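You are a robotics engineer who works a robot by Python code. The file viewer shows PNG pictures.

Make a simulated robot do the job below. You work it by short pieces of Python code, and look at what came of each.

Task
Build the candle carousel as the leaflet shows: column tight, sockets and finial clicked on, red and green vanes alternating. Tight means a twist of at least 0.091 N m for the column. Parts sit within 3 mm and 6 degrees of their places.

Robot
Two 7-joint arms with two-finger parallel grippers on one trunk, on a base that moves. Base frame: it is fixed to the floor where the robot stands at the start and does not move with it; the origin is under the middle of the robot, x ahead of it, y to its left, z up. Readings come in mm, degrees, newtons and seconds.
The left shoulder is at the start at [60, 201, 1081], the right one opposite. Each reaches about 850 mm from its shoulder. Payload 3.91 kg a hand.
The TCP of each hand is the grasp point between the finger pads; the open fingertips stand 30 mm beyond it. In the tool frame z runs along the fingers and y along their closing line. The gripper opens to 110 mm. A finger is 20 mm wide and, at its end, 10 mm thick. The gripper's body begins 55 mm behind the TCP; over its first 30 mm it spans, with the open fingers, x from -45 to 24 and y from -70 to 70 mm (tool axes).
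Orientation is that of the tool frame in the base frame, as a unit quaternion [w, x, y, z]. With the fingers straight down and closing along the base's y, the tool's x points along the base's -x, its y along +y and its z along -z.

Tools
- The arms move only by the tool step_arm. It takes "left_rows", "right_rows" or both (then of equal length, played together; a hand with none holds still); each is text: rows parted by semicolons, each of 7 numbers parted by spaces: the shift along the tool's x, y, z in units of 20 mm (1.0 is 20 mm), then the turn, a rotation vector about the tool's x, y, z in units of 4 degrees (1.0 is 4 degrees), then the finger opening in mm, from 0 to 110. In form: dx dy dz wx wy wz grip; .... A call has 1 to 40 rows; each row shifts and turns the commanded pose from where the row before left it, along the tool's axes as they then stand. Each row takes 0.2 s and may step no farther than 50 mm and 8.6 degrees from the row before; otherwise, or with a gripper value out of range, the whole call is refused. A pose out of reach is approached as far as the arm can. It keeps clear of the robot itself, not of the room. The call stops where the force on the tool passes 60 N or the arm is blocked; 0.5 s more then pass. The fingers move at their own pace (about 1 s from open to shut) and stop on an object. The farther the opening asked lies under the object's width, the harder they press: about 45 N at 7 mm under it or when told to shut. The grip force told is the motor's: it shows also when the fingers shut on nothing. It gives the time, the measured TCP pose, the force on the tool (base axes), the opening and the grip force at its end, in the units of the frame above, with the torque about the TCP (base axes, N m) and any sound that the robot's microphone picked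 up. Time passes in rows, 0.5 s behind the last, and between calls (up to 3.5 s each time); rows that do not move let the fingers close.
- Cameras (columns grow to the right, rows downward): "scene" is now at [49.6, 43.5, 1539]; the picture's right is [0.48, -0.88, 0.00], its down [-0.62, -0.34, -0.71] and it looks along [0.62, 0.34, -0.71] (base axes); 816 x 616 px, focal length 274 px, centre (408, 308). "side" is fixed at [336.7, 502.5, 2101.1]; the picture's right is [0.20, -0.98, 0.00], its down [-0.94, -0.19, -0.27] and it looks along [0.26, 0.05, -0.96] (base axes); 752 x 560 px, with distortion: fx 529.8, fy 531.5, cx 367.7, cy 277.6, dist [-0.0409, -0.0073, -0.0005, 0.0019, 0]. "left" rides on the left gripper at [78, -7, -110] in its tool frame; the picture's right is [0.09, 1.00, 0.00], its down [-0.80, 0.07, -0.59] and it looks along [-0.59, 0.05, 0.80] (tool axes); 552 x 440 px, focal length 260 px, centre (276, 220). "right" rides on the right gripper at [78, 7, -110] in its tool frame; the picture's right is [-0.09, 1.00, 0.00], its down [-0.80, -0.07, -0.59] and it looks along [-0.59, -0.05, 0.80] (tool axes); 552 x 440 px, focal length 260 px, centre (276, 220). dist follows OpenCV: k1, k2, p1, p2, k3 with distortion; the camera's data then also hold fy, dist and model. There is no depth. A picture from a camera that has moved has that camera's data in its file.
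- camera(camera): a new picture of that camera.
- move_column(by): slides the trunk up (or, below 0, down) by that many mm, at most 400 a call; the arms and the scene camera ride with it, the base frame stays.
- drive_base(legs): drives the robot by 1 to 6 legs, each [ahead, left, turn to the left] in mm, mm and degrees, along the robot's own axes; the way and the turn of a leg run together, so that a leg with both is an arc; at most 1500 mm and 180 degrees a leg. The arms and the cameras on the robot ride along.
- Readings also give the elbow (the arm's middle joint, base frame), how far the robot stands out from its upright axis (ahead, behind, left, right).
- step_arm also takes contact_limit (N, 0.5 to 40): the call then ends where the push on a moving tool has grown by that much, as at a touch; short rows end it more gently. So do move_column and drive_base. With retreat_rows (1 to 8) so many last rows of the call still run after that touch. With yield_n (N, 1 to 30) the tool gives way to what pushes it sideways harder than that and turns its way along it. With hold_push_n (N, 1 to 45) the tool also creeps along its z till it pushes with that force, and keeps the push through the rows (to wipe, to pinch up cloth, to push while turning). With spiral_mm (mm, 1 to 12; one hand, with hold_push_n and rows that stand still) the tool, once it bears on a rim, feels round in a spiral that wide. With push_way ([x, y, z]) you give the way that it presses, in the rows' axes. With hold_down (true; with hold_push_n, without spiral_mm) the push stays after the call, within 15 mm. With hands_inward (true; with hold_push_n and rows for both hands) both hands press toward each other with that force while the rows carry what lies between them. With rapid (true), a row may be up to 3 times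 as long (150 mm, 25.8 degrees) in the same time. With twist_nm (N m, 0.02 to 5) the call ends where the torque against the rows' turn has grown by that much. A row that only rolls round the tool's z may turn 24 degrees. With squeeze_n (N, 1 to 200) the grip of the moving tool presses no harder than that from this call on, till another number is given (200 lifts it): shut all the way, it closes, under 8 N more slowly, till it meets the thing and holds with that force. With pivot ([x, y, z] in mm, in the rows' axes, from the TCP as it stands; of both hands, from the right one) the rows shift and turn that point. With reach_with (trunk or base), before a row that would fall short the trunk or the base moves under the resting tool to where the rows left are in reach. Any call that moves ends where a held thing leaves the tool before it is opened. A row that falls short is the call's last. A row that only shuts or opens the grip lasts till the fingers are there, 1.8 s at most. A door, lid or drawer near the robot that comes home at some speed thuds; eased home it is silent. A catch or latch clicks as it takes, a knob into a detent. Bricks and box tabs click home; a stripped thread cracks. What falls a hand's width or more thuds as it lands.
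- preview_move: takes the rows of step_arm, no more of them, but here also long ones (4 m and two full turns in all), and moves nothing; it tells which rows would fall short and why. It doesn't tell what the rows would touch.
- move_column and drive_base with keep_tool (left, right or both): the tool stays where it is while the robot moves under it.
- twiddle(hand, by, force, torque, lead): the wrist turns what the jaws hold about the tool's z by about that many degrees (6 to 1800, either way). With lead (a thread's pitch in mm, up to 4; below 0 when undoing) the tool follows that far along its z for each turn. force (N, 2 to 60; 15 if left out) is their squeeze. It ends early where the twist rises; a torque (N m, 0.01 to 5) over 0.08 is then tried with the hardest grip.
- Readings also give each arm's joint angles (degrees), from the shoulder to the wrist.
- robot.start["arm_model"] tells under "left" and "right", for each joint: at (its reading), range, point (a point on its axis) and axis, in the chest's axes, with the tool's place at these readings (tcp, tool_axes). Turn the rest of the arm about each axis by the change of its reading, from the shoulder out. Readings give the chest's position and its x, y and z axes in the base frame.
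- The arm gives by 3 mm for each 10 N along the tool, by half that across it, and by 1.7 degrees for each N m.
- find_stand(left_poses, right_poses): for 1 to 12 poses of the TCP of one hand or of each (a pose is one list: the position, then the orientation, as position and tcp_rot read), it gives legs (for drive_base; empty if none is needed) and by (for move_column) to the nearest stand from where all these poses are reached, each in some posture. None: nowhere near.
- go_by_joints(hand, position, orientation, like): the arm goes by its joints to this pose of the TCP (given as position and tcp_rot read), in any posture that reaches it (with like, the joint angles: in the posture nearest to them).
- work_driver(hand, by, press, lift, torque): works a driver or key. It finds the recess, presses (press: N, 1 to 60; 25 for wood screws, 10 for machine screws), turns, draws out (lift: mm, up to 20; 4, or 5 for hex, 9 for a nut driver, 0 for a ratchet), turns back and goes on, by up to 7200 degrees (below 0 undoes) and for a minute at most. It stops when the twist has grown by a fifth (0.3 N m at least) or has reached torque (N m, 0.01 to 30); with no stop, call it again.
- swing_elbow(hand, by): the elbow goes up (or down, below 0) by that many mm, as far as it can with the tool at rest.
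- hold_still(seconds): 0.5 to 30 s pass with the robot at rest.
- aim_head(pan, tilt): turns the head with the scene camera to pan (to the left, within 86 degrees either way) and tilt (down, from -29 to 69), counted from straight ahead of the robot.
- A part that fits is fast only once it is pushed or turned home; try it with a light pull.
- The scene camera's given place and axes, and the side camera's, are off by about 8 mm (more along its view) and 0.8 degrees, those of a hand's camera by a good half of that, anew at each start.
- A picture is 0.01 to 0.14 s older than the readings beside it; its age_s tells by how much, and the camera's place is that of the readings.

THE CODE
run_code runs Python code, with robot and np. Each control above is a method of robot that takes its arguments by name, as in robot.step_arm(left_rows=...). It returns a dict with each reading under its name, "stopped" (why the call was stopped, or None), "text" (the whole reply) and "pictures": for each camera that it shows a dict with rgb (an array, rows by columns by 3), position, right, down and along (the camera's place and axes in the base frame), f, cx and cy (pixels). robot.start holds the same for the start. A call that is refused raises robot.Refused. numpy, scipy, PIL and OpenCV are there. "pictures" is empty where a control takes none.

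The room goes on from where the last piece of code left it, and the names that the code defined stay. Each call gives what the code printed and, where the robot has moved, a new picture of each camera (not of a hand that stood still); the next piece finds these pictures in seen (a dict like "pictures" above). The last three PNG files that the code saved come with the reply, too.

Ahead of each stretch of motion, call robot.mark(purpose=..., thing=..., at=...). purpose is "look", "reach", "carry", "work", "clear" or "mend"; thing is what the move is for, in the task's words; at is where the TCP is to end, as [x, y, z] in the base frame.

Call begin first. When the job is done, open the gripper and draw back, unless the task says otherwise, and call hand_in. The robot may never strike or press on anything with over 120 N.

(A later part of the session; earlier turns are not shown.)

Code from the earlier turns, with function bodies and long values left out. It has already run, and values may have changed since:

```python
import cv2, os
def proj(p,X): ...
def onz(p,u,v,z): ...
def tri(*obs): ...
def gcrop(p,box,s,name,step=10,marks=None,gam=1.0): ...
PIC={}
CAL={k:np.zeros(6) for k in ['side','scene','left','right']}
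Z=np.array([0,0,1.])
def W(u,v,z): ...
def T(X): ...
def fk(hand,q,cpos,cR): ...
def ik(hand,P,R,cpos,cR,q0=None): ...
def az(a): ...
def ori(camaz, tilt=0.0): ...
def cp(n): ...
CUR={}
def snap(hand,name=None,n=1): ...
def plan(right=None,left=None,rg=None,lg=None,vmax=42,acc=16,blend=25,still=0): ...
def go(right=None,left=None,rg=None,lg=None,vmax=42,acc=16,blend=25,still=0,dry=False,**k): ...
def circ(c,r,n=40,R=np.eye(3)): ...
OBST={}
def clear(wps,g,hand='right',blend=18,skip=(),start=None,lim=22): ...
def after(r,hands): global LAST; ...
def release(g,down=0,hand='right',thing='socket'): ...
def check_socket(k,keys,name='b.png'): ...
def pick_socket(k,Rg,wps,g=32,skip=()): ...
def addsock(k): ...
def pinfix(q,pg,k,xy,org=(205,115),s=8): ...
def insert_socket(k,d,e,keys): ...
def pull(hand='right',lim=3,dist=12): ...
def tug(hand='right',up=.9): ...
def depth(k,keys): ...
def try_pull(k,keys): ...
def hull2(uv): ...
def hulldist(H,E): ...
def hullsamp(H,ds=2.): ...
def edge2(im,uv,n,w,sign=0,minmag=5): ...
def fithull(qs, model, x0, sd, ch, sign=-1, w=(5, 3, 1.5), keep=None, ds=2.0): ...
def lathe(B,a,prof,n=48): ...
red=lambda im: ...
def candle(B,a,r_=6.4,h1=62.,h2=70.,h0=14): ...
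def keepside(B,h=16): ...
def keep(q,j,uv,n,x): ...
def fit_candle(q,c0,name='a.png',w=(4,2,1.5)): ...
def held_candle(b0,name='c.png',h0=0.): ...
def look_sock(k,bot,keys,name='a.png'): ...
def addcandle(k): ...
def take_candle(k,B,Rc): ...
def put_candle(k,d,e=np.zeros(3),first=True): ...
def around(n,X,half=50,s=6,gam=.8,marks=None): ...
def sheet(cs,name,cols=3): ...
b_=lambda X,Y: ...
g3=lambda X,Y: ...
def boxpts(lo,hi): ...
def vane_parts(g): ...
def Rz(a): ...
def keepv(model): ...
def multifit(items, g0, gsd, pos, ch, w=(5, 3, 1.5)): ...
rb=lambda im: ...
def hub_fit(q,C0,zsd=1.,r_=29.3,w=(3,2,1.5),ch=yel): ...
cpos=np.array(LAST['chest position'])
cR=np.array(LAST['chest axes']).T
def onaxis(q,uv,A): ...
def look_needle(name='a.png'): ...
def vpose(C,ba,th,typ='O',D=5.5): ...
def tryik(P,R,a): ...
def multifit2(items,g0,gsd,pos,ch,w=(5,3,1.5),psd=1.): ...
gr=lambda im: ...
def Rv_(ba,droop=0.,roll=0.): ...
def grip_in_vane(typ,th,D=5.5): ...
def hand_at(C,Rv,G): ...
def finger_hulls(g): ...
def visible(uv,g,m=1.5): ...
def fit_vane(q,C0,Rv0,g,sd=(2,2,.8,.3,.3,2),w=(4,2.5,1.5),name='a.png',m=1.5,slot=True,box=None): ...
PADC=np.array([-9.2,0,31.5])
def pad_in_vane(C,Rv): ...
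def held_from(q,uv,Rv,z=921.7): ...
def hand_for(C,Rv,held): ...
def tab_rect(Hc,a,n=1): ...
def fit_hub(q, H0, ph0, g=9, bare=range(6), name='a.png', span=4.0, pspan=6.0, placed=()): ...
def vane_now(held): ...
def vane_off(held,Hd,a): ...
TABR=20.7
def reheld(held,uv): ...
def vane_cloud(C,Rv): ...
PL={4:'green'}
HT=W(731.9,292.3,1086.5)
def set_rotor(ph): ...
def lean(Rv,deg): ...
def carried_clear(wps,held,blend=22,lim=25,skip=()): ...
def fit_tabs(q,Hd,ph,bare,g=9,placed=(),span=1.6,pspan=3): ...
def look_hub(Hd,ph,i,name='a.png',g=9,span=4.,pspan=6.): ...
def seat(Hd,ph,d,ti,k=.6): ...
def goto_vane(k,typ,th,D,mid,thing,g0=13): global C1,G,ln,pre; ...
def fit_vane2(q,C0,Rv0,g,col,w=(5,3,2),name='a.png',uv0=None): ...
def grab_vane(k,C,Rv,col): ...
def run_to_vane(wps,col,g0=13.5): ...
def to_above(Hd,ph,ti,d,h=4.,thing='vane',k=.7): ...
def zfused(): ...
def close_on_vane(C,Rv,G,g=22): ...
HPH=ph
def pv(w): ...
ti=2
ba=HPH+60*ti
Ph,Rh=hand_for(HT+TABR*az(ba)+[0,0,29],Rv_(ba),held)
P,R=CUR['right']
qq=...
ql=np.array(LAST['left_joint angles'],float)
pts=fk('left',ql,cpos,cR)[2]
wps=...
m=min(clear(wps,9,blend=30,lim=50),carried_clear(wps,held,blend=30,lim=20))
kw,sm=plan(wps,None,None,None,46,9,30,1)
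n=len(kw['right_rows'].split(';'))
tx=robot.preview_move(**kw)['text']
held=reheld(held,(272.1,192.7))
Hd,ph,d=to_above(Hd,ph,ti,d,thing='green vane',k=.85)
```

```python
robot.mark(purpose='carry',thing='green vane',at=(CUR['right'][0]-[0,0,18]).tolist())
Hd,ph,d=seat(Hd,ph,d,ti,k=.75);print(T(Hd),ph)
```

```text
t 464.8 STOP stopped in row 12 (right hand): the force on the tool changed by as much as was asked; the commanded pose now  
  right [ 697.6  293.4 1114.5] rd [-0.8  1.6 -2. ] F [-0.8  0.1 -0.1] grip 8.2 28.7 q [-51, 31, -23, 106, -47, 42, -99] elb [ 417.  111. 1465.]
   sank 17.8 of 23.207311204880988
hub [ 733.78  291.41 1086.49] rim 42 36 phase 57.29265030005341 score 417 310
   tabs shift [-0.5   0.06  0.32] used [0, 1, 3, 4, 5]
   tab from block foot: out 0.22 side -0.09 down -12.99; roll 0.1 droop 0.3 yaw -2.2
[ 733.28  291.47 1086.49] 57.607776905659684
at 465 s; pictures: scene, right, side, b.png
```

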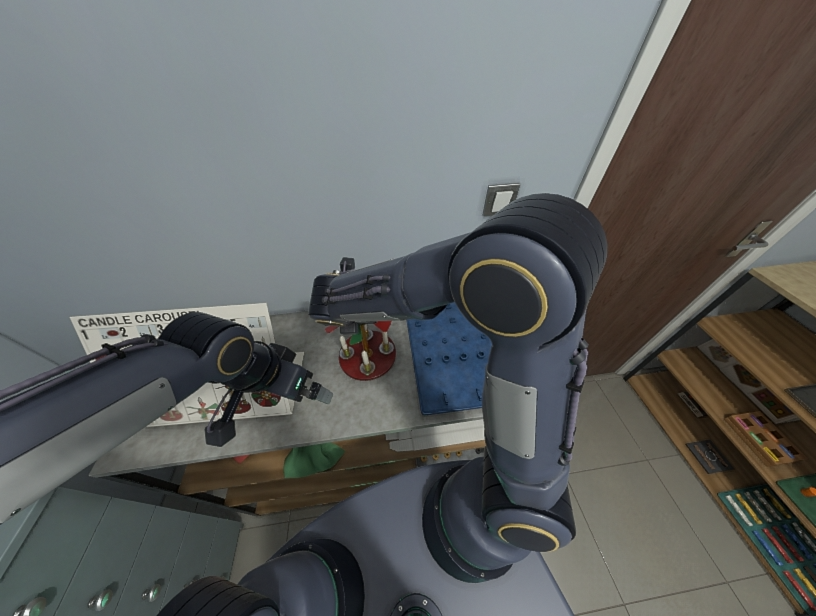

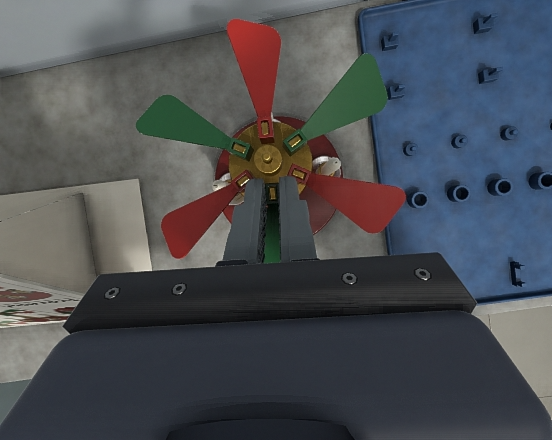

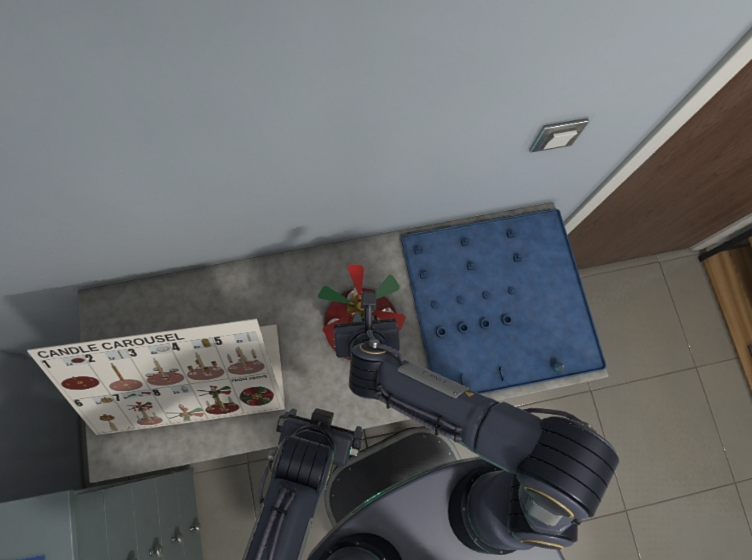

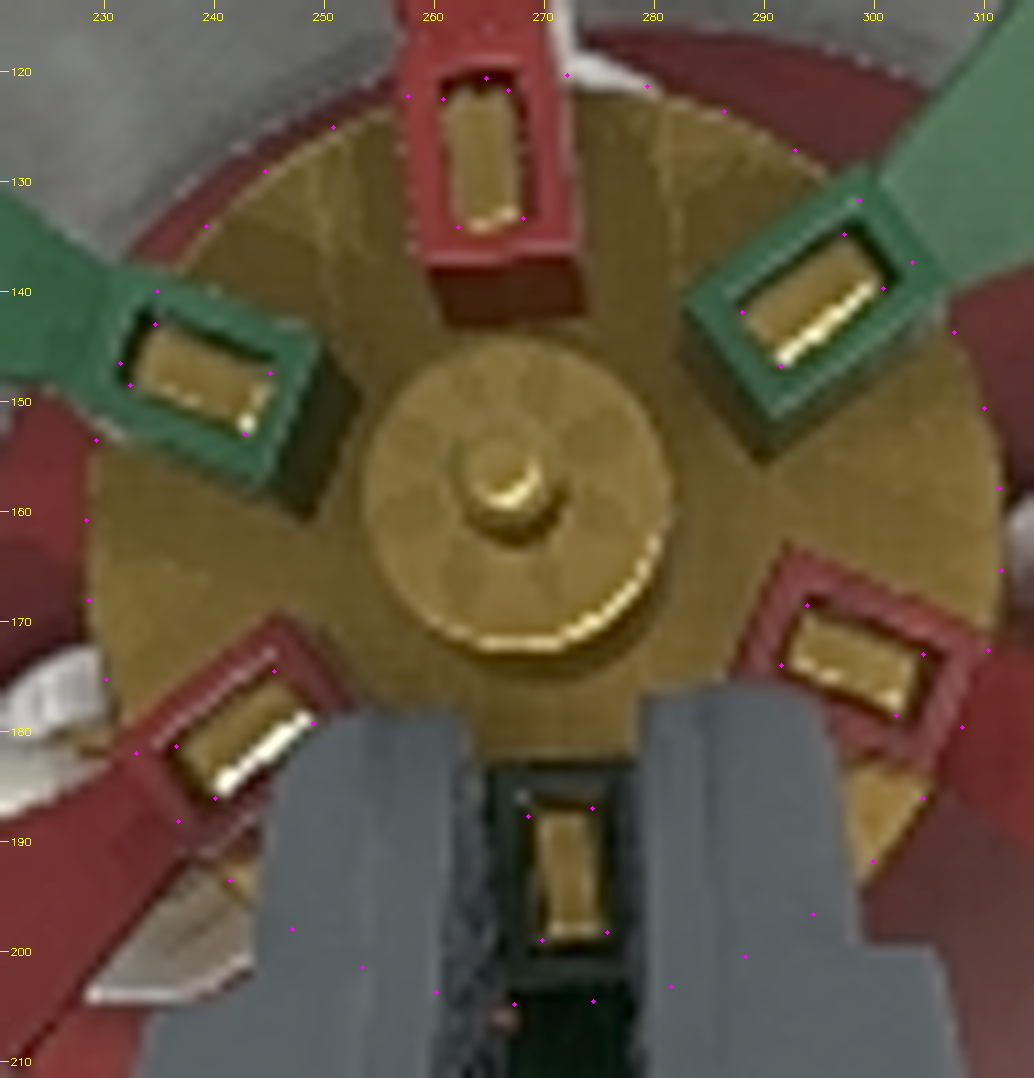

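```python
r=release(12.5,thing='green vane');PL[2]='green'
Hd,ph,_=look_hub(Hd,ph,None,g=12.5);HPH=ph;set_rotor(ph);print(T(Hd),ph)
print(list(PIC)); print(OBST['fin'])
```

```text
t 465.5  {'right_mean force': [0.03, -0.13, -0.2]}
  right [ 697.2  293.  1115. ] rd [-0.1  2.4 -1.3] F [-0.  -0.9 -0.8] grip 12.4 0.1 q [-51, 31, -23, 106, -47, 42, -99] elb [ 419.  108. 1464.]
hub [ 732.72  290.86 1086.51] rim 36 33 phase 56.857776905659684 score 360 230
   tabs shift [-0.43 -0.06  0.16] used [0, 1, 3, 4, 5]
[ 732.28  290.8  1086.51] 57.01495609314855
['sd0', 'sc0', 'r0', 'l0', 'r1', 'l1', 'sc1', 'r2', 'r3', 'l2', 'r4', 'l3', 'l4', 'l5', 'r5', 'sd2', 'sc2', 'l6', 'r6', 'l7', 'r7', 'r8', 'r9', 'l8', 'r10', 'l9', 'r11', 'r12', 'l10', 'sd3', 'r13', 'r14', 'r15', 'r16', 'rv', 'r17', 'rc', 'rc1', 'rh1', 'rc2', 'gc2', 'rc3', 'gc3', 'rc4', 'gc4', 'rN', 'rh2', 'rh3', 'rh4', 'rh5', 'rh6', 'v4a', 'v4b', 'v4c', 'h1a', 'h1c', 'h1d', 'v1a', 'v1b', 'v1c', 'hl', 'v2c', 'v5c', 'v3c', 'v6c']
[[558.97  97.07 905.    10.  ]
 [558.97  97.07 912.75  10.  ]
 [558.97  97.07 920.5   10.  ]
 [558.97  97.07 928.25  10.  ]
 [558.97  97.07 936.    10.  ]]
at 465 s; pictures: scene, right, side, a.png
```

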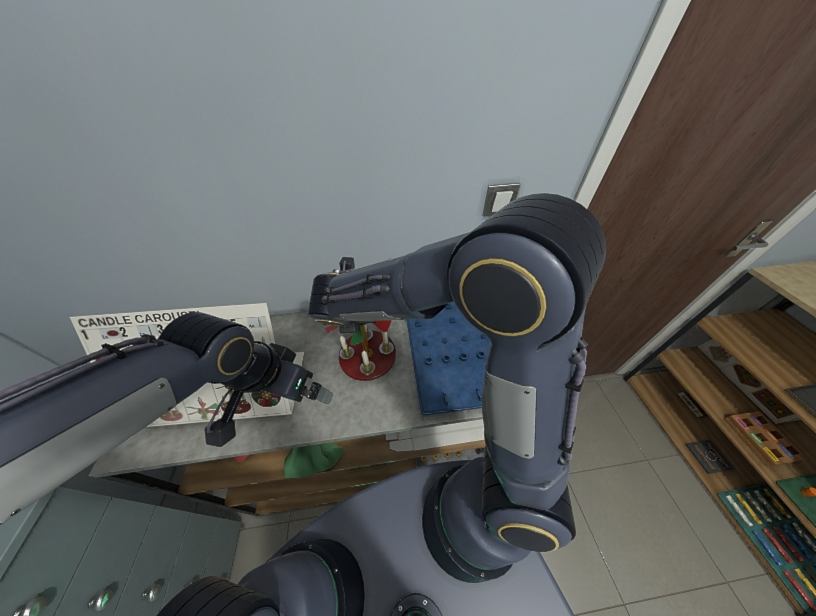

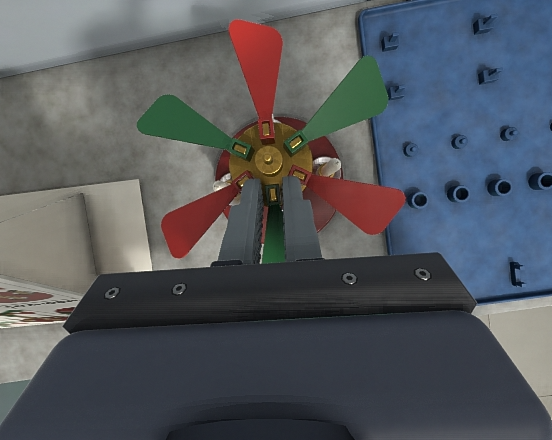

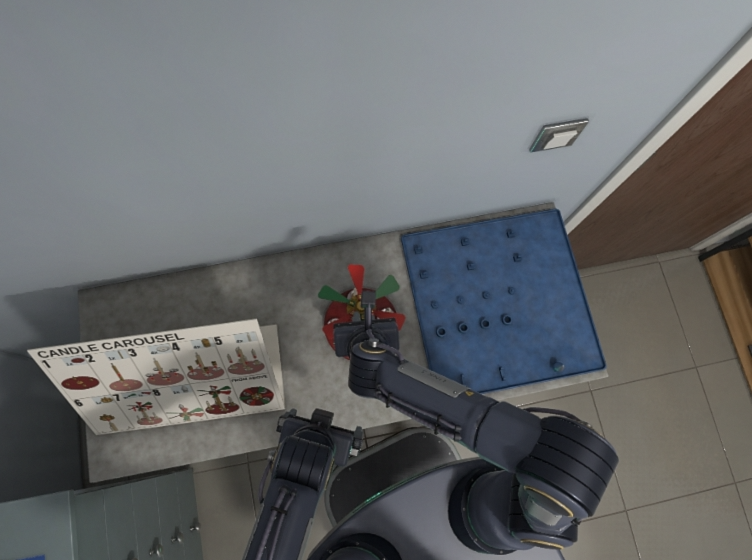

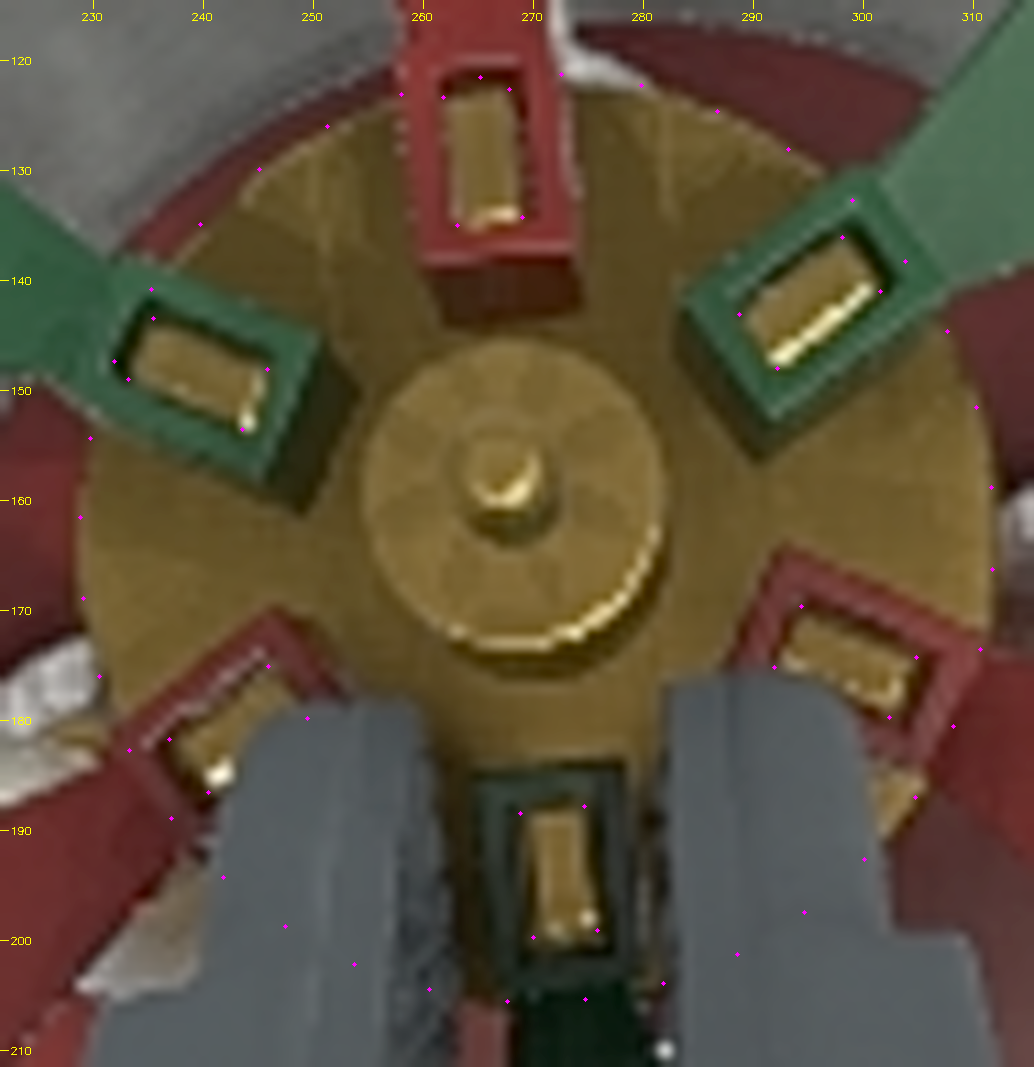

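```python
F0=W(554,-124.5,922)
lst=[]
for n,(h,p) in PIC.items():
    if h not in('right','left'): continue
    try: q=cp(n)
    except Exception as e: continue
    dv=F0-np.array(q['position']);zz=dv@np.array(q['along'])
    if zz<=0: continue
    u,v=proj(q,F0)
    if 10<u<542 and 10<v<430 and (v<255): lst.append((round(float(np.linalg.norm(dv))),n,round(u),round(v),round(float(np.degrees(np.arcsin(-dv[2]/np.linalg.norm(dv)))))))
lst.sort();print(lst)
sheet([around(x[1],F0,half=30,s=8,gam=.7) for x in lst[:6]],'a.png')
```

```text
[(159, 'r3', 428, 169, 51), (215, 'r2', 381, 131, 63), (453, 'r0', 343, 218, 52), (541, 'l0', 141, 236, 43), (566, 'rh5', 21, 194, 38)]
at 465 s; pictures: a.png
```

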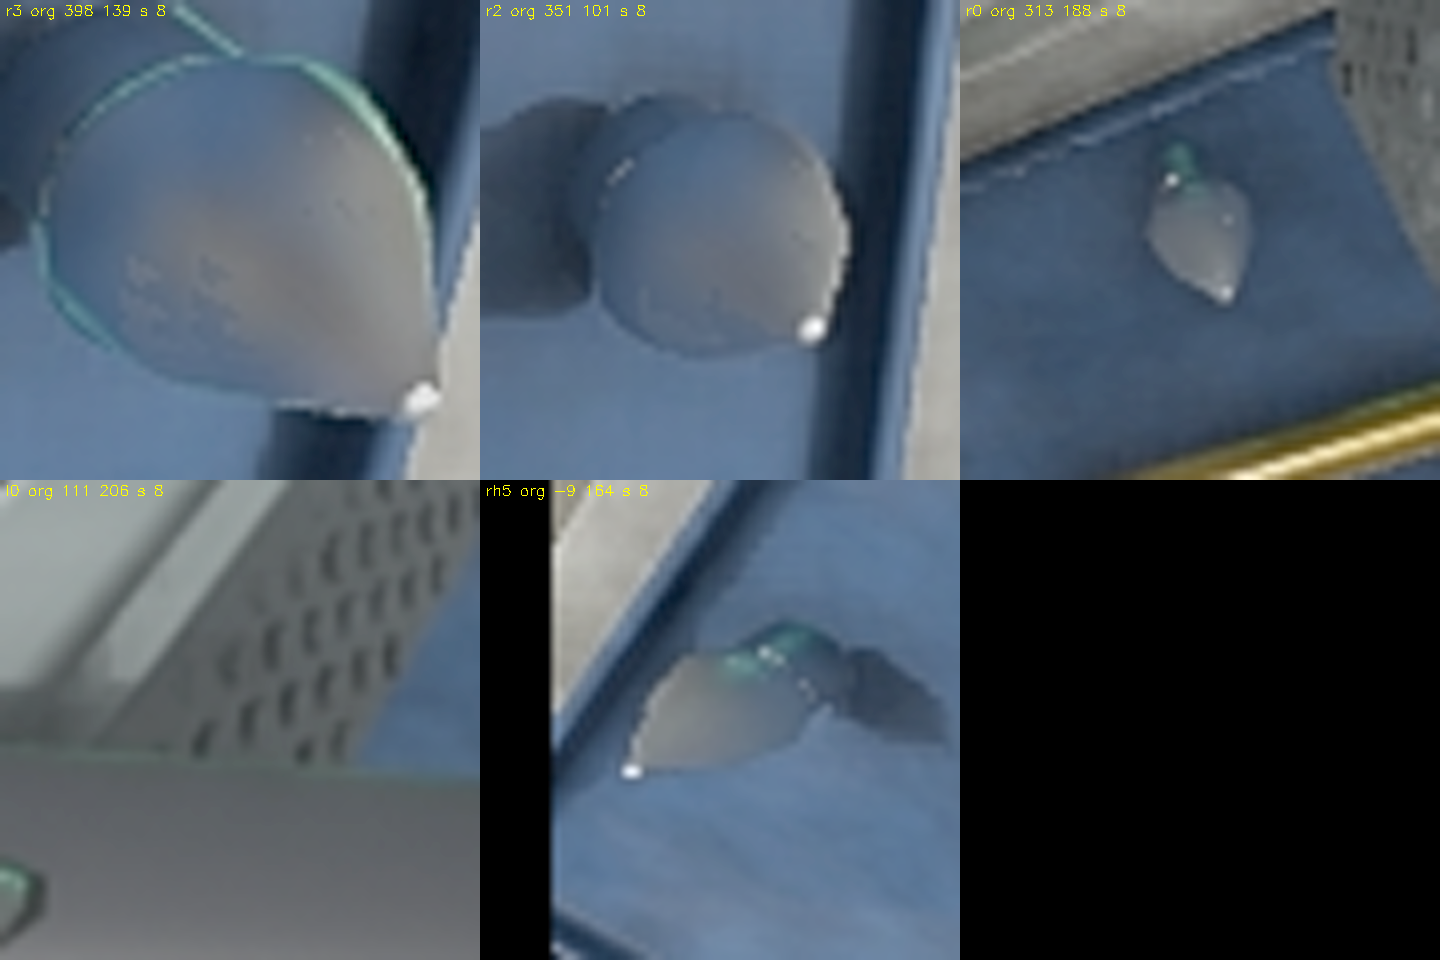

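```python
sheet([around('r3',W(554,-124.5,918),half=50,s=7,gam=.6),around('r2',W(554,-124.5,918),half=35,s=10,gam=.6)],'a.png',cols=2)
tip,e=tri((cp('r3'),398+423/8-.5,139+400/8-.5),(cp('r2'),351+(813-480)/8-.5,101+329/8-.5),(cp('r0'),313+(1225-960)/8-.5,188+294/8-.5),(cp('rh5'),-9+(631-480)/8-.5,164+(771-480)/8-.5));print(T(tip),e)
p=snap('side',n=6);gcrop(p,(150,350,290,440),9,'b.png',step=0,gam=.9)
for n in ['l0','l1','l2','l3','l4','l5','l6','l7','l8','l9','l10']:
    q=cp(n);X=W(660,600,1000);dv=X-np.array(q['position']);print(n,proj(q,X).round(),round(float(dv@np.array(q['along']))))
```

```text
[ 552.95 -123.92  941.87] [0.1, 0.3, 0.4, 0.3]
l0 [631. 206.] 347
l1 [209. 259.] 406
l2 [325. 313.] 414
l3 [325. 313.] 414
l4 [325. 314.] 413
l5 [330. 349.] 371
l6 [377. 316.] 322
l7 [378. 326.] 316
l8 [-568. -338.] 83
l9 [-556. -325.] 84
l10 [536. 187.] 237
at 465 s; pictures: a.png, b.png
```

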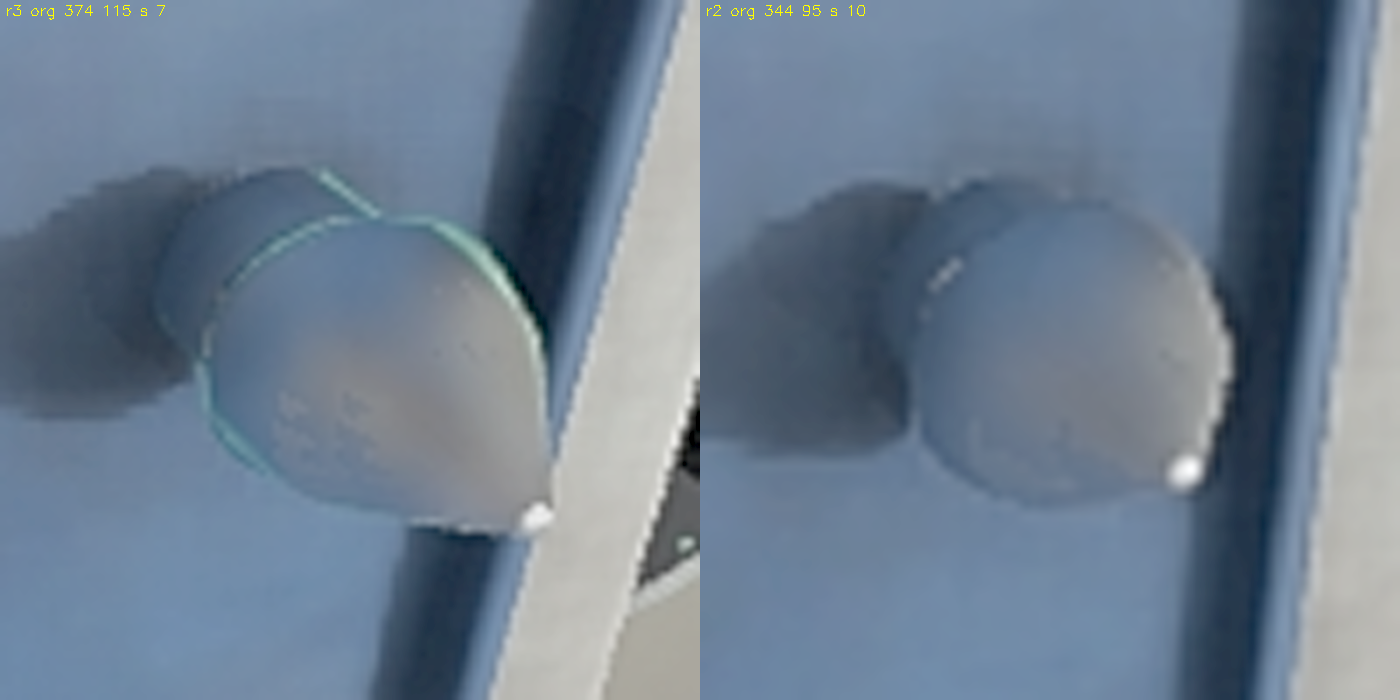

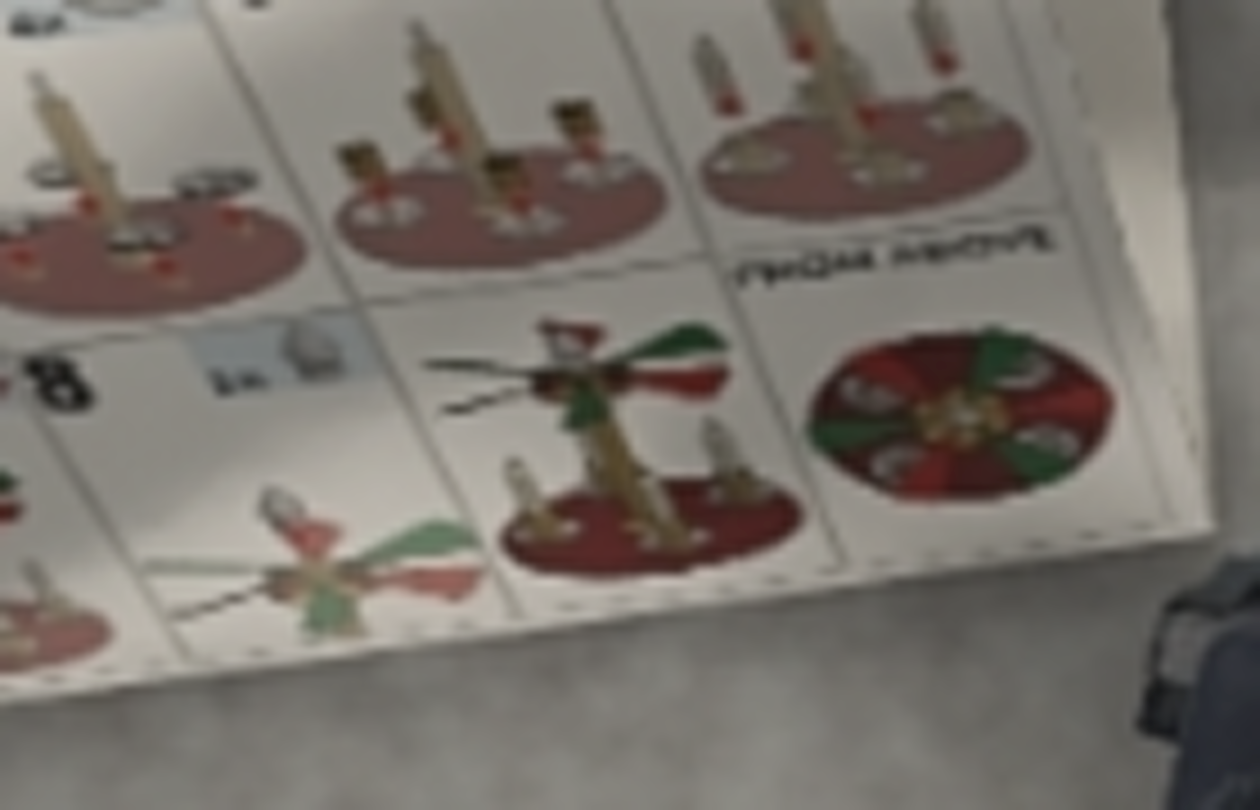

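```python
o3=np.array([(378,215),(420,217),(455,232),(490,258),(520,295),(540,340),(548,400),(551,470),(553,510),(545,528),(520,535),(470,532),(410,523),(350,510),(300,494),(262,474),(225,442),(205,405),(197,365),(170,330),(156,295),(158,260),(175,225),(205,195),(245,175),(290,167),(325,170)])/7-.5+[374,115]
b3=np.array([(378,215),(420,217),(455,232),(490,258),(520,295),(540,340),(548,400),(551,470),(553,510),(545,528),(520,535),(470,532),(410,523),(350,510),(300,494),(262,474),(225,442),(205,405),(199,365),(207,322),(230,280),(265,248),(305,225),(340,215)])/7-.5+[374,115]
b2=(np.array([(1070,200),(1120,206),(1165,228),(1200,265),(1225,315),(1233,360),(1225,410),(1208,465),(1190,487),(1150,494),(1100,504),(1060,506),(1010,497),(960,470),(925,425),(912,370),(915,320),(938,268),(975,228),(1020,206)])-[700,0])/10-.5+[344,95]
def carve(q,poly,ax,zs):
    pl=poly.astype(np.float32);out=[]
    for z in zs:
        lo,hi=0,15
        for k in range(12):
            m=(lo+hi)/2;uv=proj(q,circ(np.r_[ax[:2],z],m,72))
            if min(cv2.pointPolygonTest(pl,(float(a),float(b)),True) for a,b in uv)>-.3: lo=m
            else: hi=m
        out.append(round(lo,1))
    return out
zs=np.arange(900,945,2.)
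for z,a,b,c in zip(zs,carve(cp('r3'),o3,tip,zs),carve(cp('r3'),b3,tip,zs),carve(cp('r2'),b2,tip,zs)): print(z,a,b,c)
print(CAL['right'], PADC)
```

```text
900.0 8.3 1.9 5.2
902.0 8.2 3.2 6.1
904.0 8.2 4.6 7.0
906.0 8.2 6.0 7.9
908.0 8.4 7.3 8.7
910.0 8.8 8.6 9.3
912.0 9.3 9.3 9.8
914.0 10.0 10.0 10.2
916.0 10.3 10.3 10.4
918.0 10.3 10.3 10.3
920.0 10.1 10.1 10.1
922.0 9.8 9.8 9.7
924.0 9.2 9.2 9.3
926.0 8.5 8.5 8.5
928.0 7.6 7.6 7.7
930.0 6.8 6.8 6.8
932.0 5.8 5.8 5.9
934.0 4.8 4.8 5.0
936.0 3.8 3.8 4.1
938.0 2.9 2.9 3.2
940.0 1.9 1.9 2.2
942.0 0.8 0.8 1.1
944.0 0 0 0
[ 1.65 -2.05 -6.13 -0.    0.29  0.18] [-9.2  0.  31.5]
at 465 s; pictures: none, as the robot has not moved
```

```python
f3=lambda a,b:(a/7-.5+374,b/7-.5+115);f2=lambda a,b:((a-700)/10-.5+344,b/10-.5+95)
for z in (900,906,909,912):
    print(z,[T(onz(cp('r3'),*f3(*x),z))[0].round(1) for x in[(507,50),(380,690),(645,0),(463,690),(690,0),(490,690)]],[T(onz(cp('r2'),*f2(*x),z))[0].round(1) for x in[(1245,0),(1178,690),(1335,0),(1265,690),(1372,0),(1295,690)]])
FE=np.r_[tip[:2],917.]
q_=np.array(LAST['right_joint angles'],float)
for a in (355,330,310,290):
  for tl in (-12,-22):
    R_=ori(a,tl);P_=FE-R_@[0,0,22.5]
    qq,e=ik('right',P_,R_,cpos,cR,q_);pts=fk('right',qq,cpos,cR)[2]
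    P2=np.r_[HT[:2],1112.5]-R_@[0,0,22.5];q2,e2=ik('right',P2,R_,cpos,cR,qq)
    print(a,tl,qq.round(),round(e,1),T(pts[3]).round(),'| hub',q2.round(),round(e2,1))
```

```text
900 [np.float64(537.0), np.float64(535.2), np.float64(527.3), np.float64(527.1), np.float64(523.8), np.float64(524.4)] [np.float64(535.6), np.float64(535.4), np.float64(528.9), np.float64(527.8), np.float64(526.2), np.float64(525.2)]
906 [np.float64(540.6), np.float64(538.9), np.float64(531.3), np.float64(531.0), np.float64(528.0), np.float64(528.5)] [np.float64(538.0), np.float64(537.8), np.float64(531.5), np.float64(530.5), np.float64(528.8), np.float64(527.9)]
909 [np.float64(542.4), np.float64(540.7), np.float64(533.3), np.float64(533.0), np.float64(530.0), np.float64(530.5)] [np.float64(539.2), np.float64(539.0), np.float64(532.8), np.float64(531.8), np.float64(530.2), np.float64(529.3)]
912 [np.float64(544.2), np.float64(542.5), np.float64(535.3), np.float64(535.0), np.float64(532.1), np.float64(532.6)] [np.float64(540.4), np.float64(540.2), np.float64(534.1), np.float64(533.1), np.float64(531.5), np.float64(530.6)]
355 -12 [  77.   14.   23.  134.  -52.   11. -169.] 0.1 [ 385. -120. 1427.] | hub [  -5.   37.   31.   86.  -47.   72. -112.] 0.0
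355 -22 [  14.   21.  -56.  139.  -73.  -25. -147.] 0.0 [ 469.  -45. 1432.] | hub [ -41.   32.  -18.   93.  -31.   52. -119.] 0.0
330 -12 [  30.   14.  -24.  135.  -50.    5. -140.] 0.0 [ 428.  -73. 1439.] | hub [-28.  37.  -3.  82. -30.  69. -98.] 0.0
330 -22 [  -3.   29.  -66.  142.  -49.  -23. -136.] 0.0 [ 500.    5. 1427.] | hub [ -55.   41.  -38.   86.  -17.   59. -104.] 0.0
310 -12 [  13.   18.  -40.  135.  -50.    6. -116.] 0.0 [ 450.  -46. 1440.] | hub [-36.  40. -15.  78. -22.  73. -84.] 0.0
310 -22 [ -13.   35.  -70.  142.  -39.  -18. -117.] 0.0 [ 517.   50. 1420.] | hub [-56.  48. -43.  79. -11.  68. -91.] 0.0
290 -12 [   4.   21.  -46.  134.  -42.    9. -101.] 0.0 [ 466.  -27. 1439.] | hub [-39.  44. -23.  73. -15.  77. -69.] 0.0
290 -22 [  12.   21.  -32.  139. -109.   20.  -30.] 0.0 [ 466.  -42. 1435.] | hub [-23.  46.  11.  71. -43.  89. -52.] 0.0
at 465 s; pictures: none, as the robot has not moved
```

```python
for a,tl in ((270,-13),(255,-14),(240,-15),(225,-15),(300,0),(270,0)):
    R_=ori(a,tl);P_=FE-R_@[0,0,22.5]
    qq,e=ik('right',P_,R_,cpos,cR,np.r_[10,25,-30,130,0,30,-100]);pts=fk('right',qq,cpos,cR)[2]
    P2=np.r_[HT[:2],1112.5]-R_@[0,0,22.5];q2,e2=ik('right',P2,R_,cpos,cR,qq)
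    print(a,tl,qq.round(),round(e,1),T(pts[3]).round(),'| hub',q2.round(),round(e2,1))
q=cp('hl');PIC['hz']=PIC['hl'];print(T(np.array(q['position'])))
print('pin top',T(onz(q,267.4,157.2,1104)),'pin foot',T(onz(q,267.9,159.3,1095.5)),'post',T(onz(q,268.4,159.6,1095.5)),'tabs',T(Hd))
```

```text
270 -13 [  -6.   27.  -57.  132.  -16.   12. -103.] 0.0 [ 491.   10. 1433.] | hub [-47.  51. -41.  68.  -0.  82. -60.] 0.0
255 -14 [ -9.  31. -59. 130.  -9.  16. -92.] 0.0 [ 503.   25. 1428.] | hub [-46.  54. -44.  65.   5.  87. -48.] 0.0
240 -15 [ -9.  33. -60. 127.  -4.  22. -82.] 0.0 [ 514.   35. 1421.] | hub [-45.  56. -46.  61.   9.  91. -36.] 0.0
225 -15 [ -8.  34. -59. 124.   1.  27. -72.] 0.0 [ 521.   35. 1416.] | hub [-43.  56. -47.  59.  12.  94. -23.] 0.0
300 0 [  29.   17.  -24.  126.  -14.   23. -145.] 0.0 [ 444.  -74. 1432.] | hub [-31.  39. -15.  76. -10.  73. -83.] 0.0
270 0 [  23.   18.  -31.  126.   -8.   22. -120.] 0.0 [ 451.  -64. 1433.] | hub [-36.  40. -23.  76.  -5.  73. -57.] 0.0
[ 705.93  283.56 1255.58]
pin top [ 732.16  290.51 1104.  ] pin foot [ 732.34  290.8  1095.5 ] post [ 732.12  290.53 1095.5 ] tabs [ 732.28  290.8  1086.51]
at 465 s; pictures: none, as the robot has not moved
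```

```python
RF=ori(225,-15);EQ=np.array([0,0,22.5]);PF=FE-RF@EQ;preF=PF+[0,0,36]
OBST['fin']=np.array([np.r_[tip[:2],z,r_] for z,r_ in((905,8.2),(917,10.3),(926,7.5),(933,4.6),(940,2))])
P,R=CUR['right']
wps=[(P+[0,0,42],R),(W(640,140,1150),ori(312,-18)),(W(585,-40,1080),ori(262,-14)),(preF+[0,0,45],RF),(preF,RF)]
clear(wps[1:],32,blend=22,lim=45,start=wps[0]);clear(wps[:1],12.5,blend=0,lim=10)
kw,sm=plan(wps,None,None,None,40,10,22,2);print(len(kw['right_rows'].split(';')),robot.preview_move(**kw)['text'])
qq=np.array(LAST['right_joint angles'],float)
for p_,R_ in list(zip(*sm['right']))[::3]:
    qq,e=ik('right',p_,R_,cpos,cR,qq);pts=fk('right',qq,cpos,cR)[2];print(T(p_).round(),qq.round(),round(e,1),T(pts[3]).round(),T(pts[5]).round())
```

```text
clear {'column': (44.3, 'finger-1', 0.03), 'fin': (14.6, 'finger+1', 1.0), 'hub': (33.4, 'finger-1', 0.03), 't3': (36.4, 'finger-1', 0.21), 't1': (39.1, 'finger-1', 0.0), 't2': (37.4, 'finger-1', 0.06)}
clear {'column': (9.9, 'finger-1', 0.0), 'hub': (0.8, 'finger-1', 0.0), 't3': (5.5, 'finger+1', 0.0), 't1': (5.7, 'finger-1', 0.0), 't2': (1.4, 'finger-1', 0.0)}
26 every row is in reach
[ 697.  293. 1115.] [ -51.   31.  -23.  106.  -47.   42. -100.] 0.0 [ 419.  108. 1464.] [ 588.  302. 1288.]
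[ 694.  285. 1154.] [ -51.   26.  -22.  103.  -43.   50. -103.] 0.0 [ 409.   85. 1470.] [ 588.  297. 1328.]
[ 668.  216. 1153.] [-51.  20. -26. 107. -39.  58. -93.] 0.0 [ 395.   48. 1475.] [ 589.  251. 1339.]
[ 641.  143. 1149.] [-49.  12. -31. 112. -34.  66. -84.] 0.0 [ 381.    6. 1474.] [ 597.  190. 1344.]
[ 617.   65. 1121.] [-45.   5. -37. 119. -37.  65. -70.] 0.0 [ 366.  -30. 1469.] [ 595.  118. 1317.]
[ 593.  -14. 1090.] [-37.   1. -44. 123. -39.  62. -60.] 0.0 [ 352.  -54. 1464.] [ 593.   38. 1289.]
[ 574.  -71. 1056.] [-28.   4. -52. 124. -37.  55. -53.] 0.0 [ 364.  -43. 1466.] [ 594.  -24. 1255.]
[ 559. -116. 1019.] [-16.  12. -56. 122. -27.  46. -50.] 0.0 [ 411.  -19. 1462.] [ 595.  -77. 1217.]
[ 557. -120.  975.] [ -6.  21. -52. 123. -22.  36. -53.] 0.0 [ 463.   -7. 1445.] [ 595.  -82. 1173.]
at 465 s; pictures: scene, side
```

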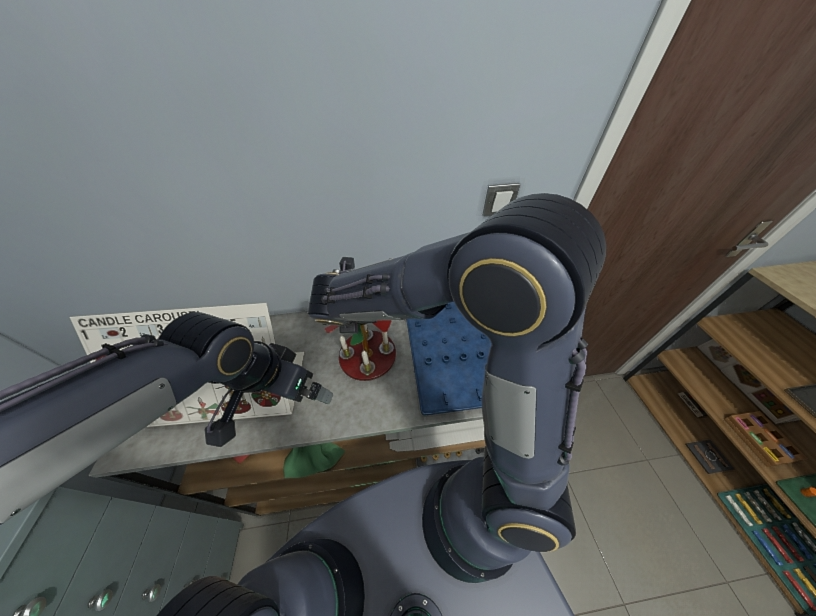

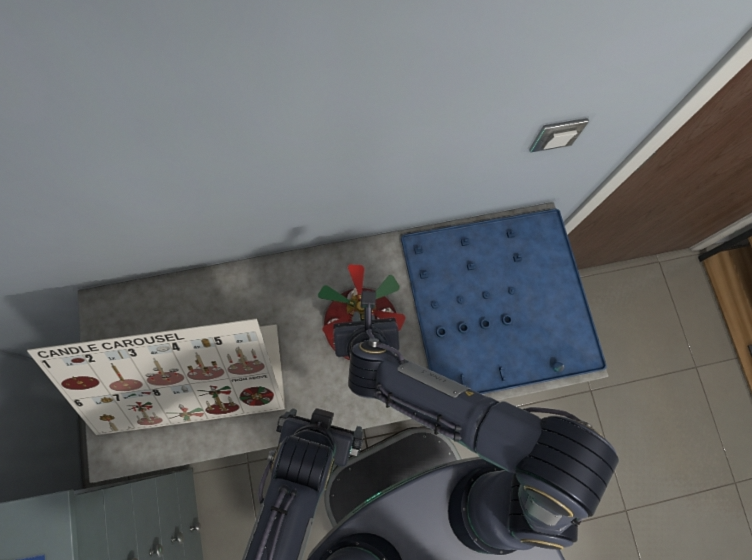

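```python
robot.mark(purpose='reach',thing='finial',at=PF.tolist())
r=go(right=wps,rg=lambda i,n:12.5 if i<7 else 33,blend=22,vmax=40,acc=9,still=2)
PIC['f1']=('right',snap('right',n=4));q=cp('f1')
FPROF=[(10,8.6),(12,9.3),(14,10),(16,10.3),(18,10.3),(20,10.1),(22,9.75),(24,9.25),(26,8.5),(30,6.8),(36,3.9),(42,.9),(43,.2)]
def finm(B,a=Z): return lathe(B,a,FPROF)
FB=np.r_[tip[:2],900.]
u,v=proj(q,FE).round().astype(int)
gcrop(q,(u-40,v-40,u+40,v+40),11,'a.png',step=10,gam=.7,marks=np.vstack([hullsamp(hull2(proj(q,finm(FB))),3)[0],proj(q,FB+[0,0,42])]))
```

```text
t 471.7  {'right_mean force': [0.27, -0.12, -0.13]}
  right [ 554.6 -116.6  971.7] rd [-0.2  0.6 -1.3] F [-1.1  0.3 -0.7] grip 33.5 0.0 q [-7, 23, -53, 124, -18, 34, -56] elb [ 466.    3. 1445.]
   err [-2.4  3.2 -3. ] [ 0.44  0.22 -0.18]
at 472 s; pictures: scene, right, side, a.png
```

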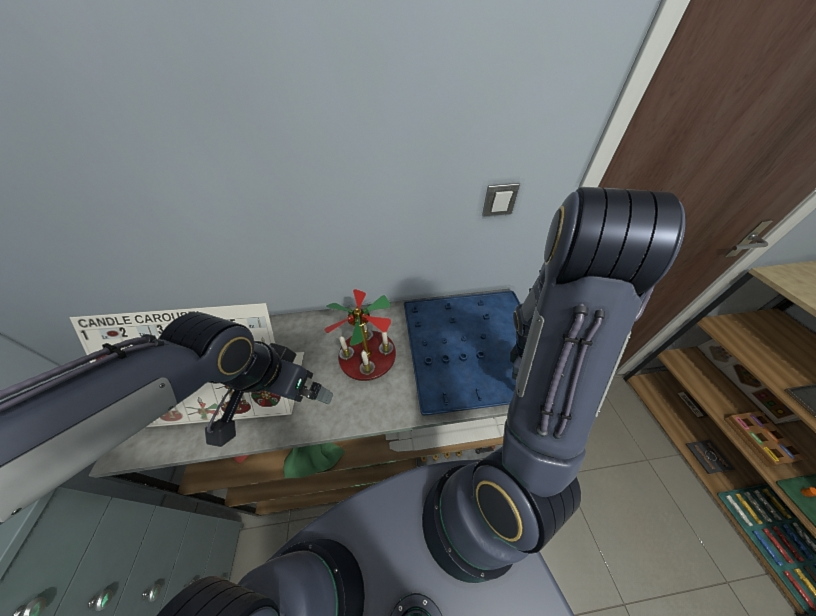

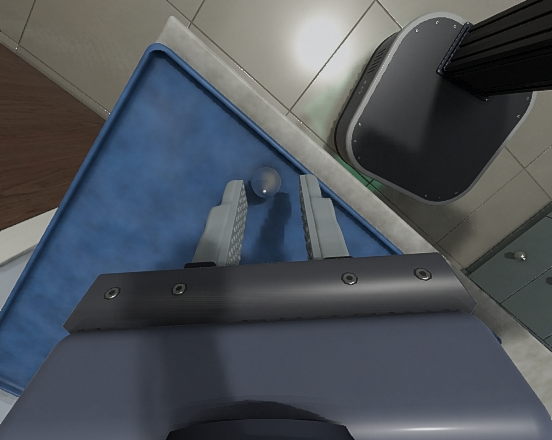

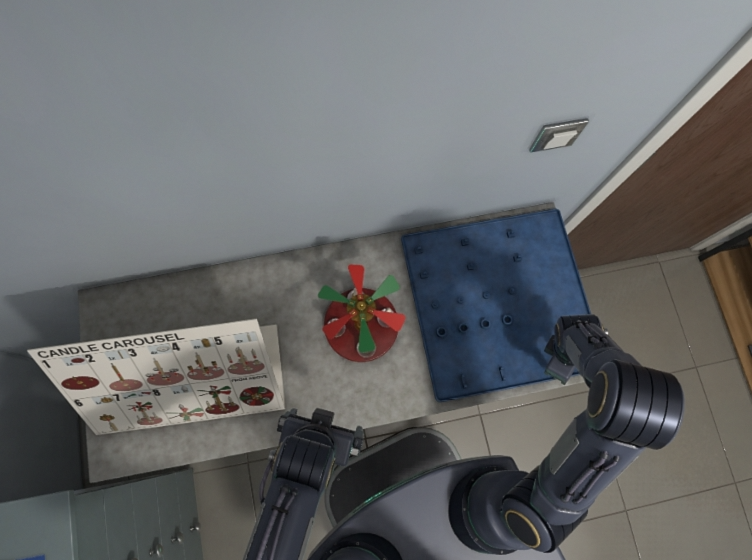

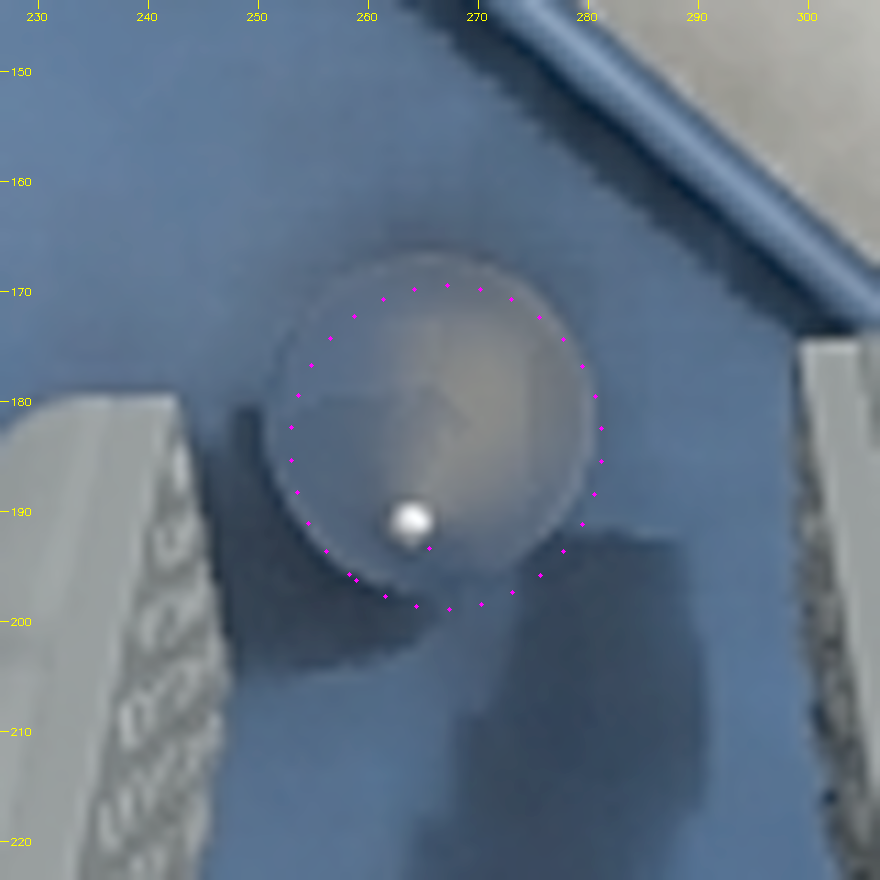

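```python
def fit_fin(q,B0,sc=1.04,name='a.png',g=33,sds=.05,w=(4,2.5,1.5)):
    model=lambda x:[lathe(B0+[x[0],x[1],0],Z,[(h,r_*x[2]) for h,r_ in FPROF])]
    keep=lambda q,j,uv,n,x:visible(uv,g,2)
    x,Es,st=fithull(q,model,[0,0,sc],[3,3,sds],None,sign=0,w=w,keep=keep,ds=1.5)
    B=B0+[x[0],x[1],0];print('finial',T(B).round(2),'scale',x[2].round(3),st)
    u,v=proj(q,B+[0,0,17]).round().astype(int)
    gcrop(q,(u-35,v-35,u+35,v+35),12,name,step=10,gam=.7,marks=np.vstack([hullsamp(hull2(proj(q,model(x)[0])),3)[0],proj(q,B+[0,0,42])]))
    return B,x[2]
B0=onz(q,265.6,181.6,917)-[0,0,17]
FB,fsc=fit_fin(q,B0)
print(T(onz(q,264,190.8,942)))
```

```text
finial [ 552.39 -125.8   900.  ] scale 1.051 (55, 54, 0.14)
[ 552.28 -125.73  942.  ]
at 472 s; pictures: a.png
```

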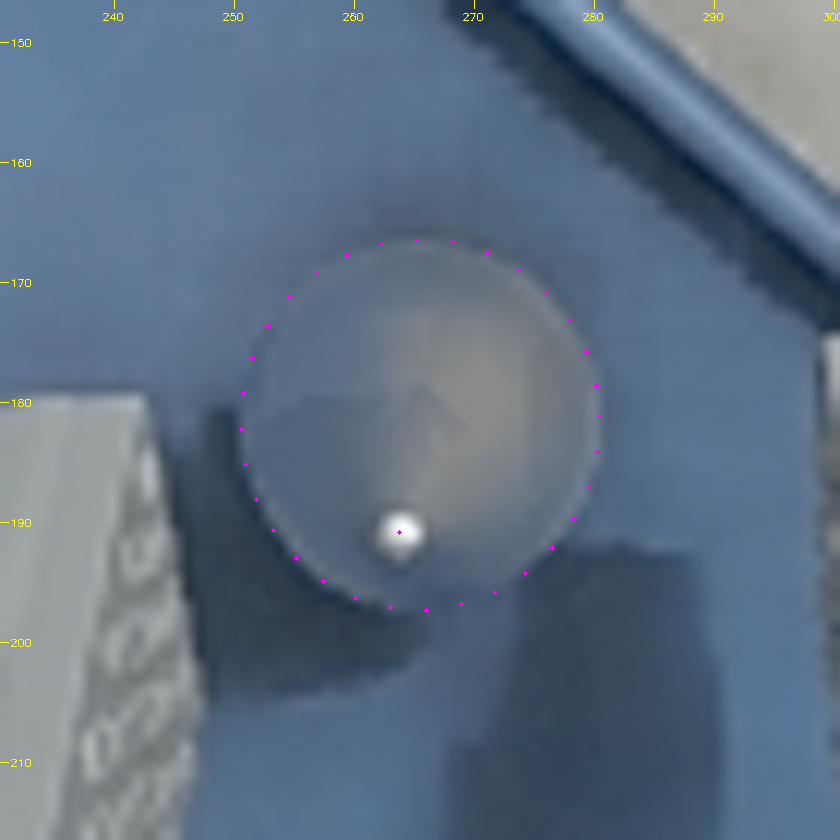

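```python
PF=FB+[0,0,17.3]-RF@EQ
robot.mark(purpose='reach',thing='finial',at=PF.tolist())
P,R=CUR['right'];lat=(PF-P)*[1,1,0]
r=go(right=[(P+lat*.9+[0,0,-15],RF),(PF,RF)],vmax=10,acc=5,blend=8,still=2)
PIC['f2']=('right',snap('right',n=4));q=cp('f2')
FB,fsc=fit_fin(q,FB)
P,R=CUR['right'];print('equator in tool',(R.T@(FB+[0,0,17]-P)).round(2),'z fused',zfused())
```

```text
t 473.2  {'right_mean force': [0.0, 0.04, -0.59]}
  right [ 555.1 -122.   939.1] rd [ 1.4  3.3 -0.4] F [-1.1 -0.5  0.8] grip 33.5 0.0 q [0, 29, -49, 124, -16, 27, -57] elb [ 504.   -1. 1425.]
   err [-1.4 -0.3  0. ] [-0.1  -0.23  0.09]
finial [ 551.36 -126.54  900.  ] scale 1.044 (72, 66, 0.14)
equator in tool [-0.01 -0.53 22.83] z fused 939.5304043272747
at 473 s; pictures: scene, right, side, a.png
```

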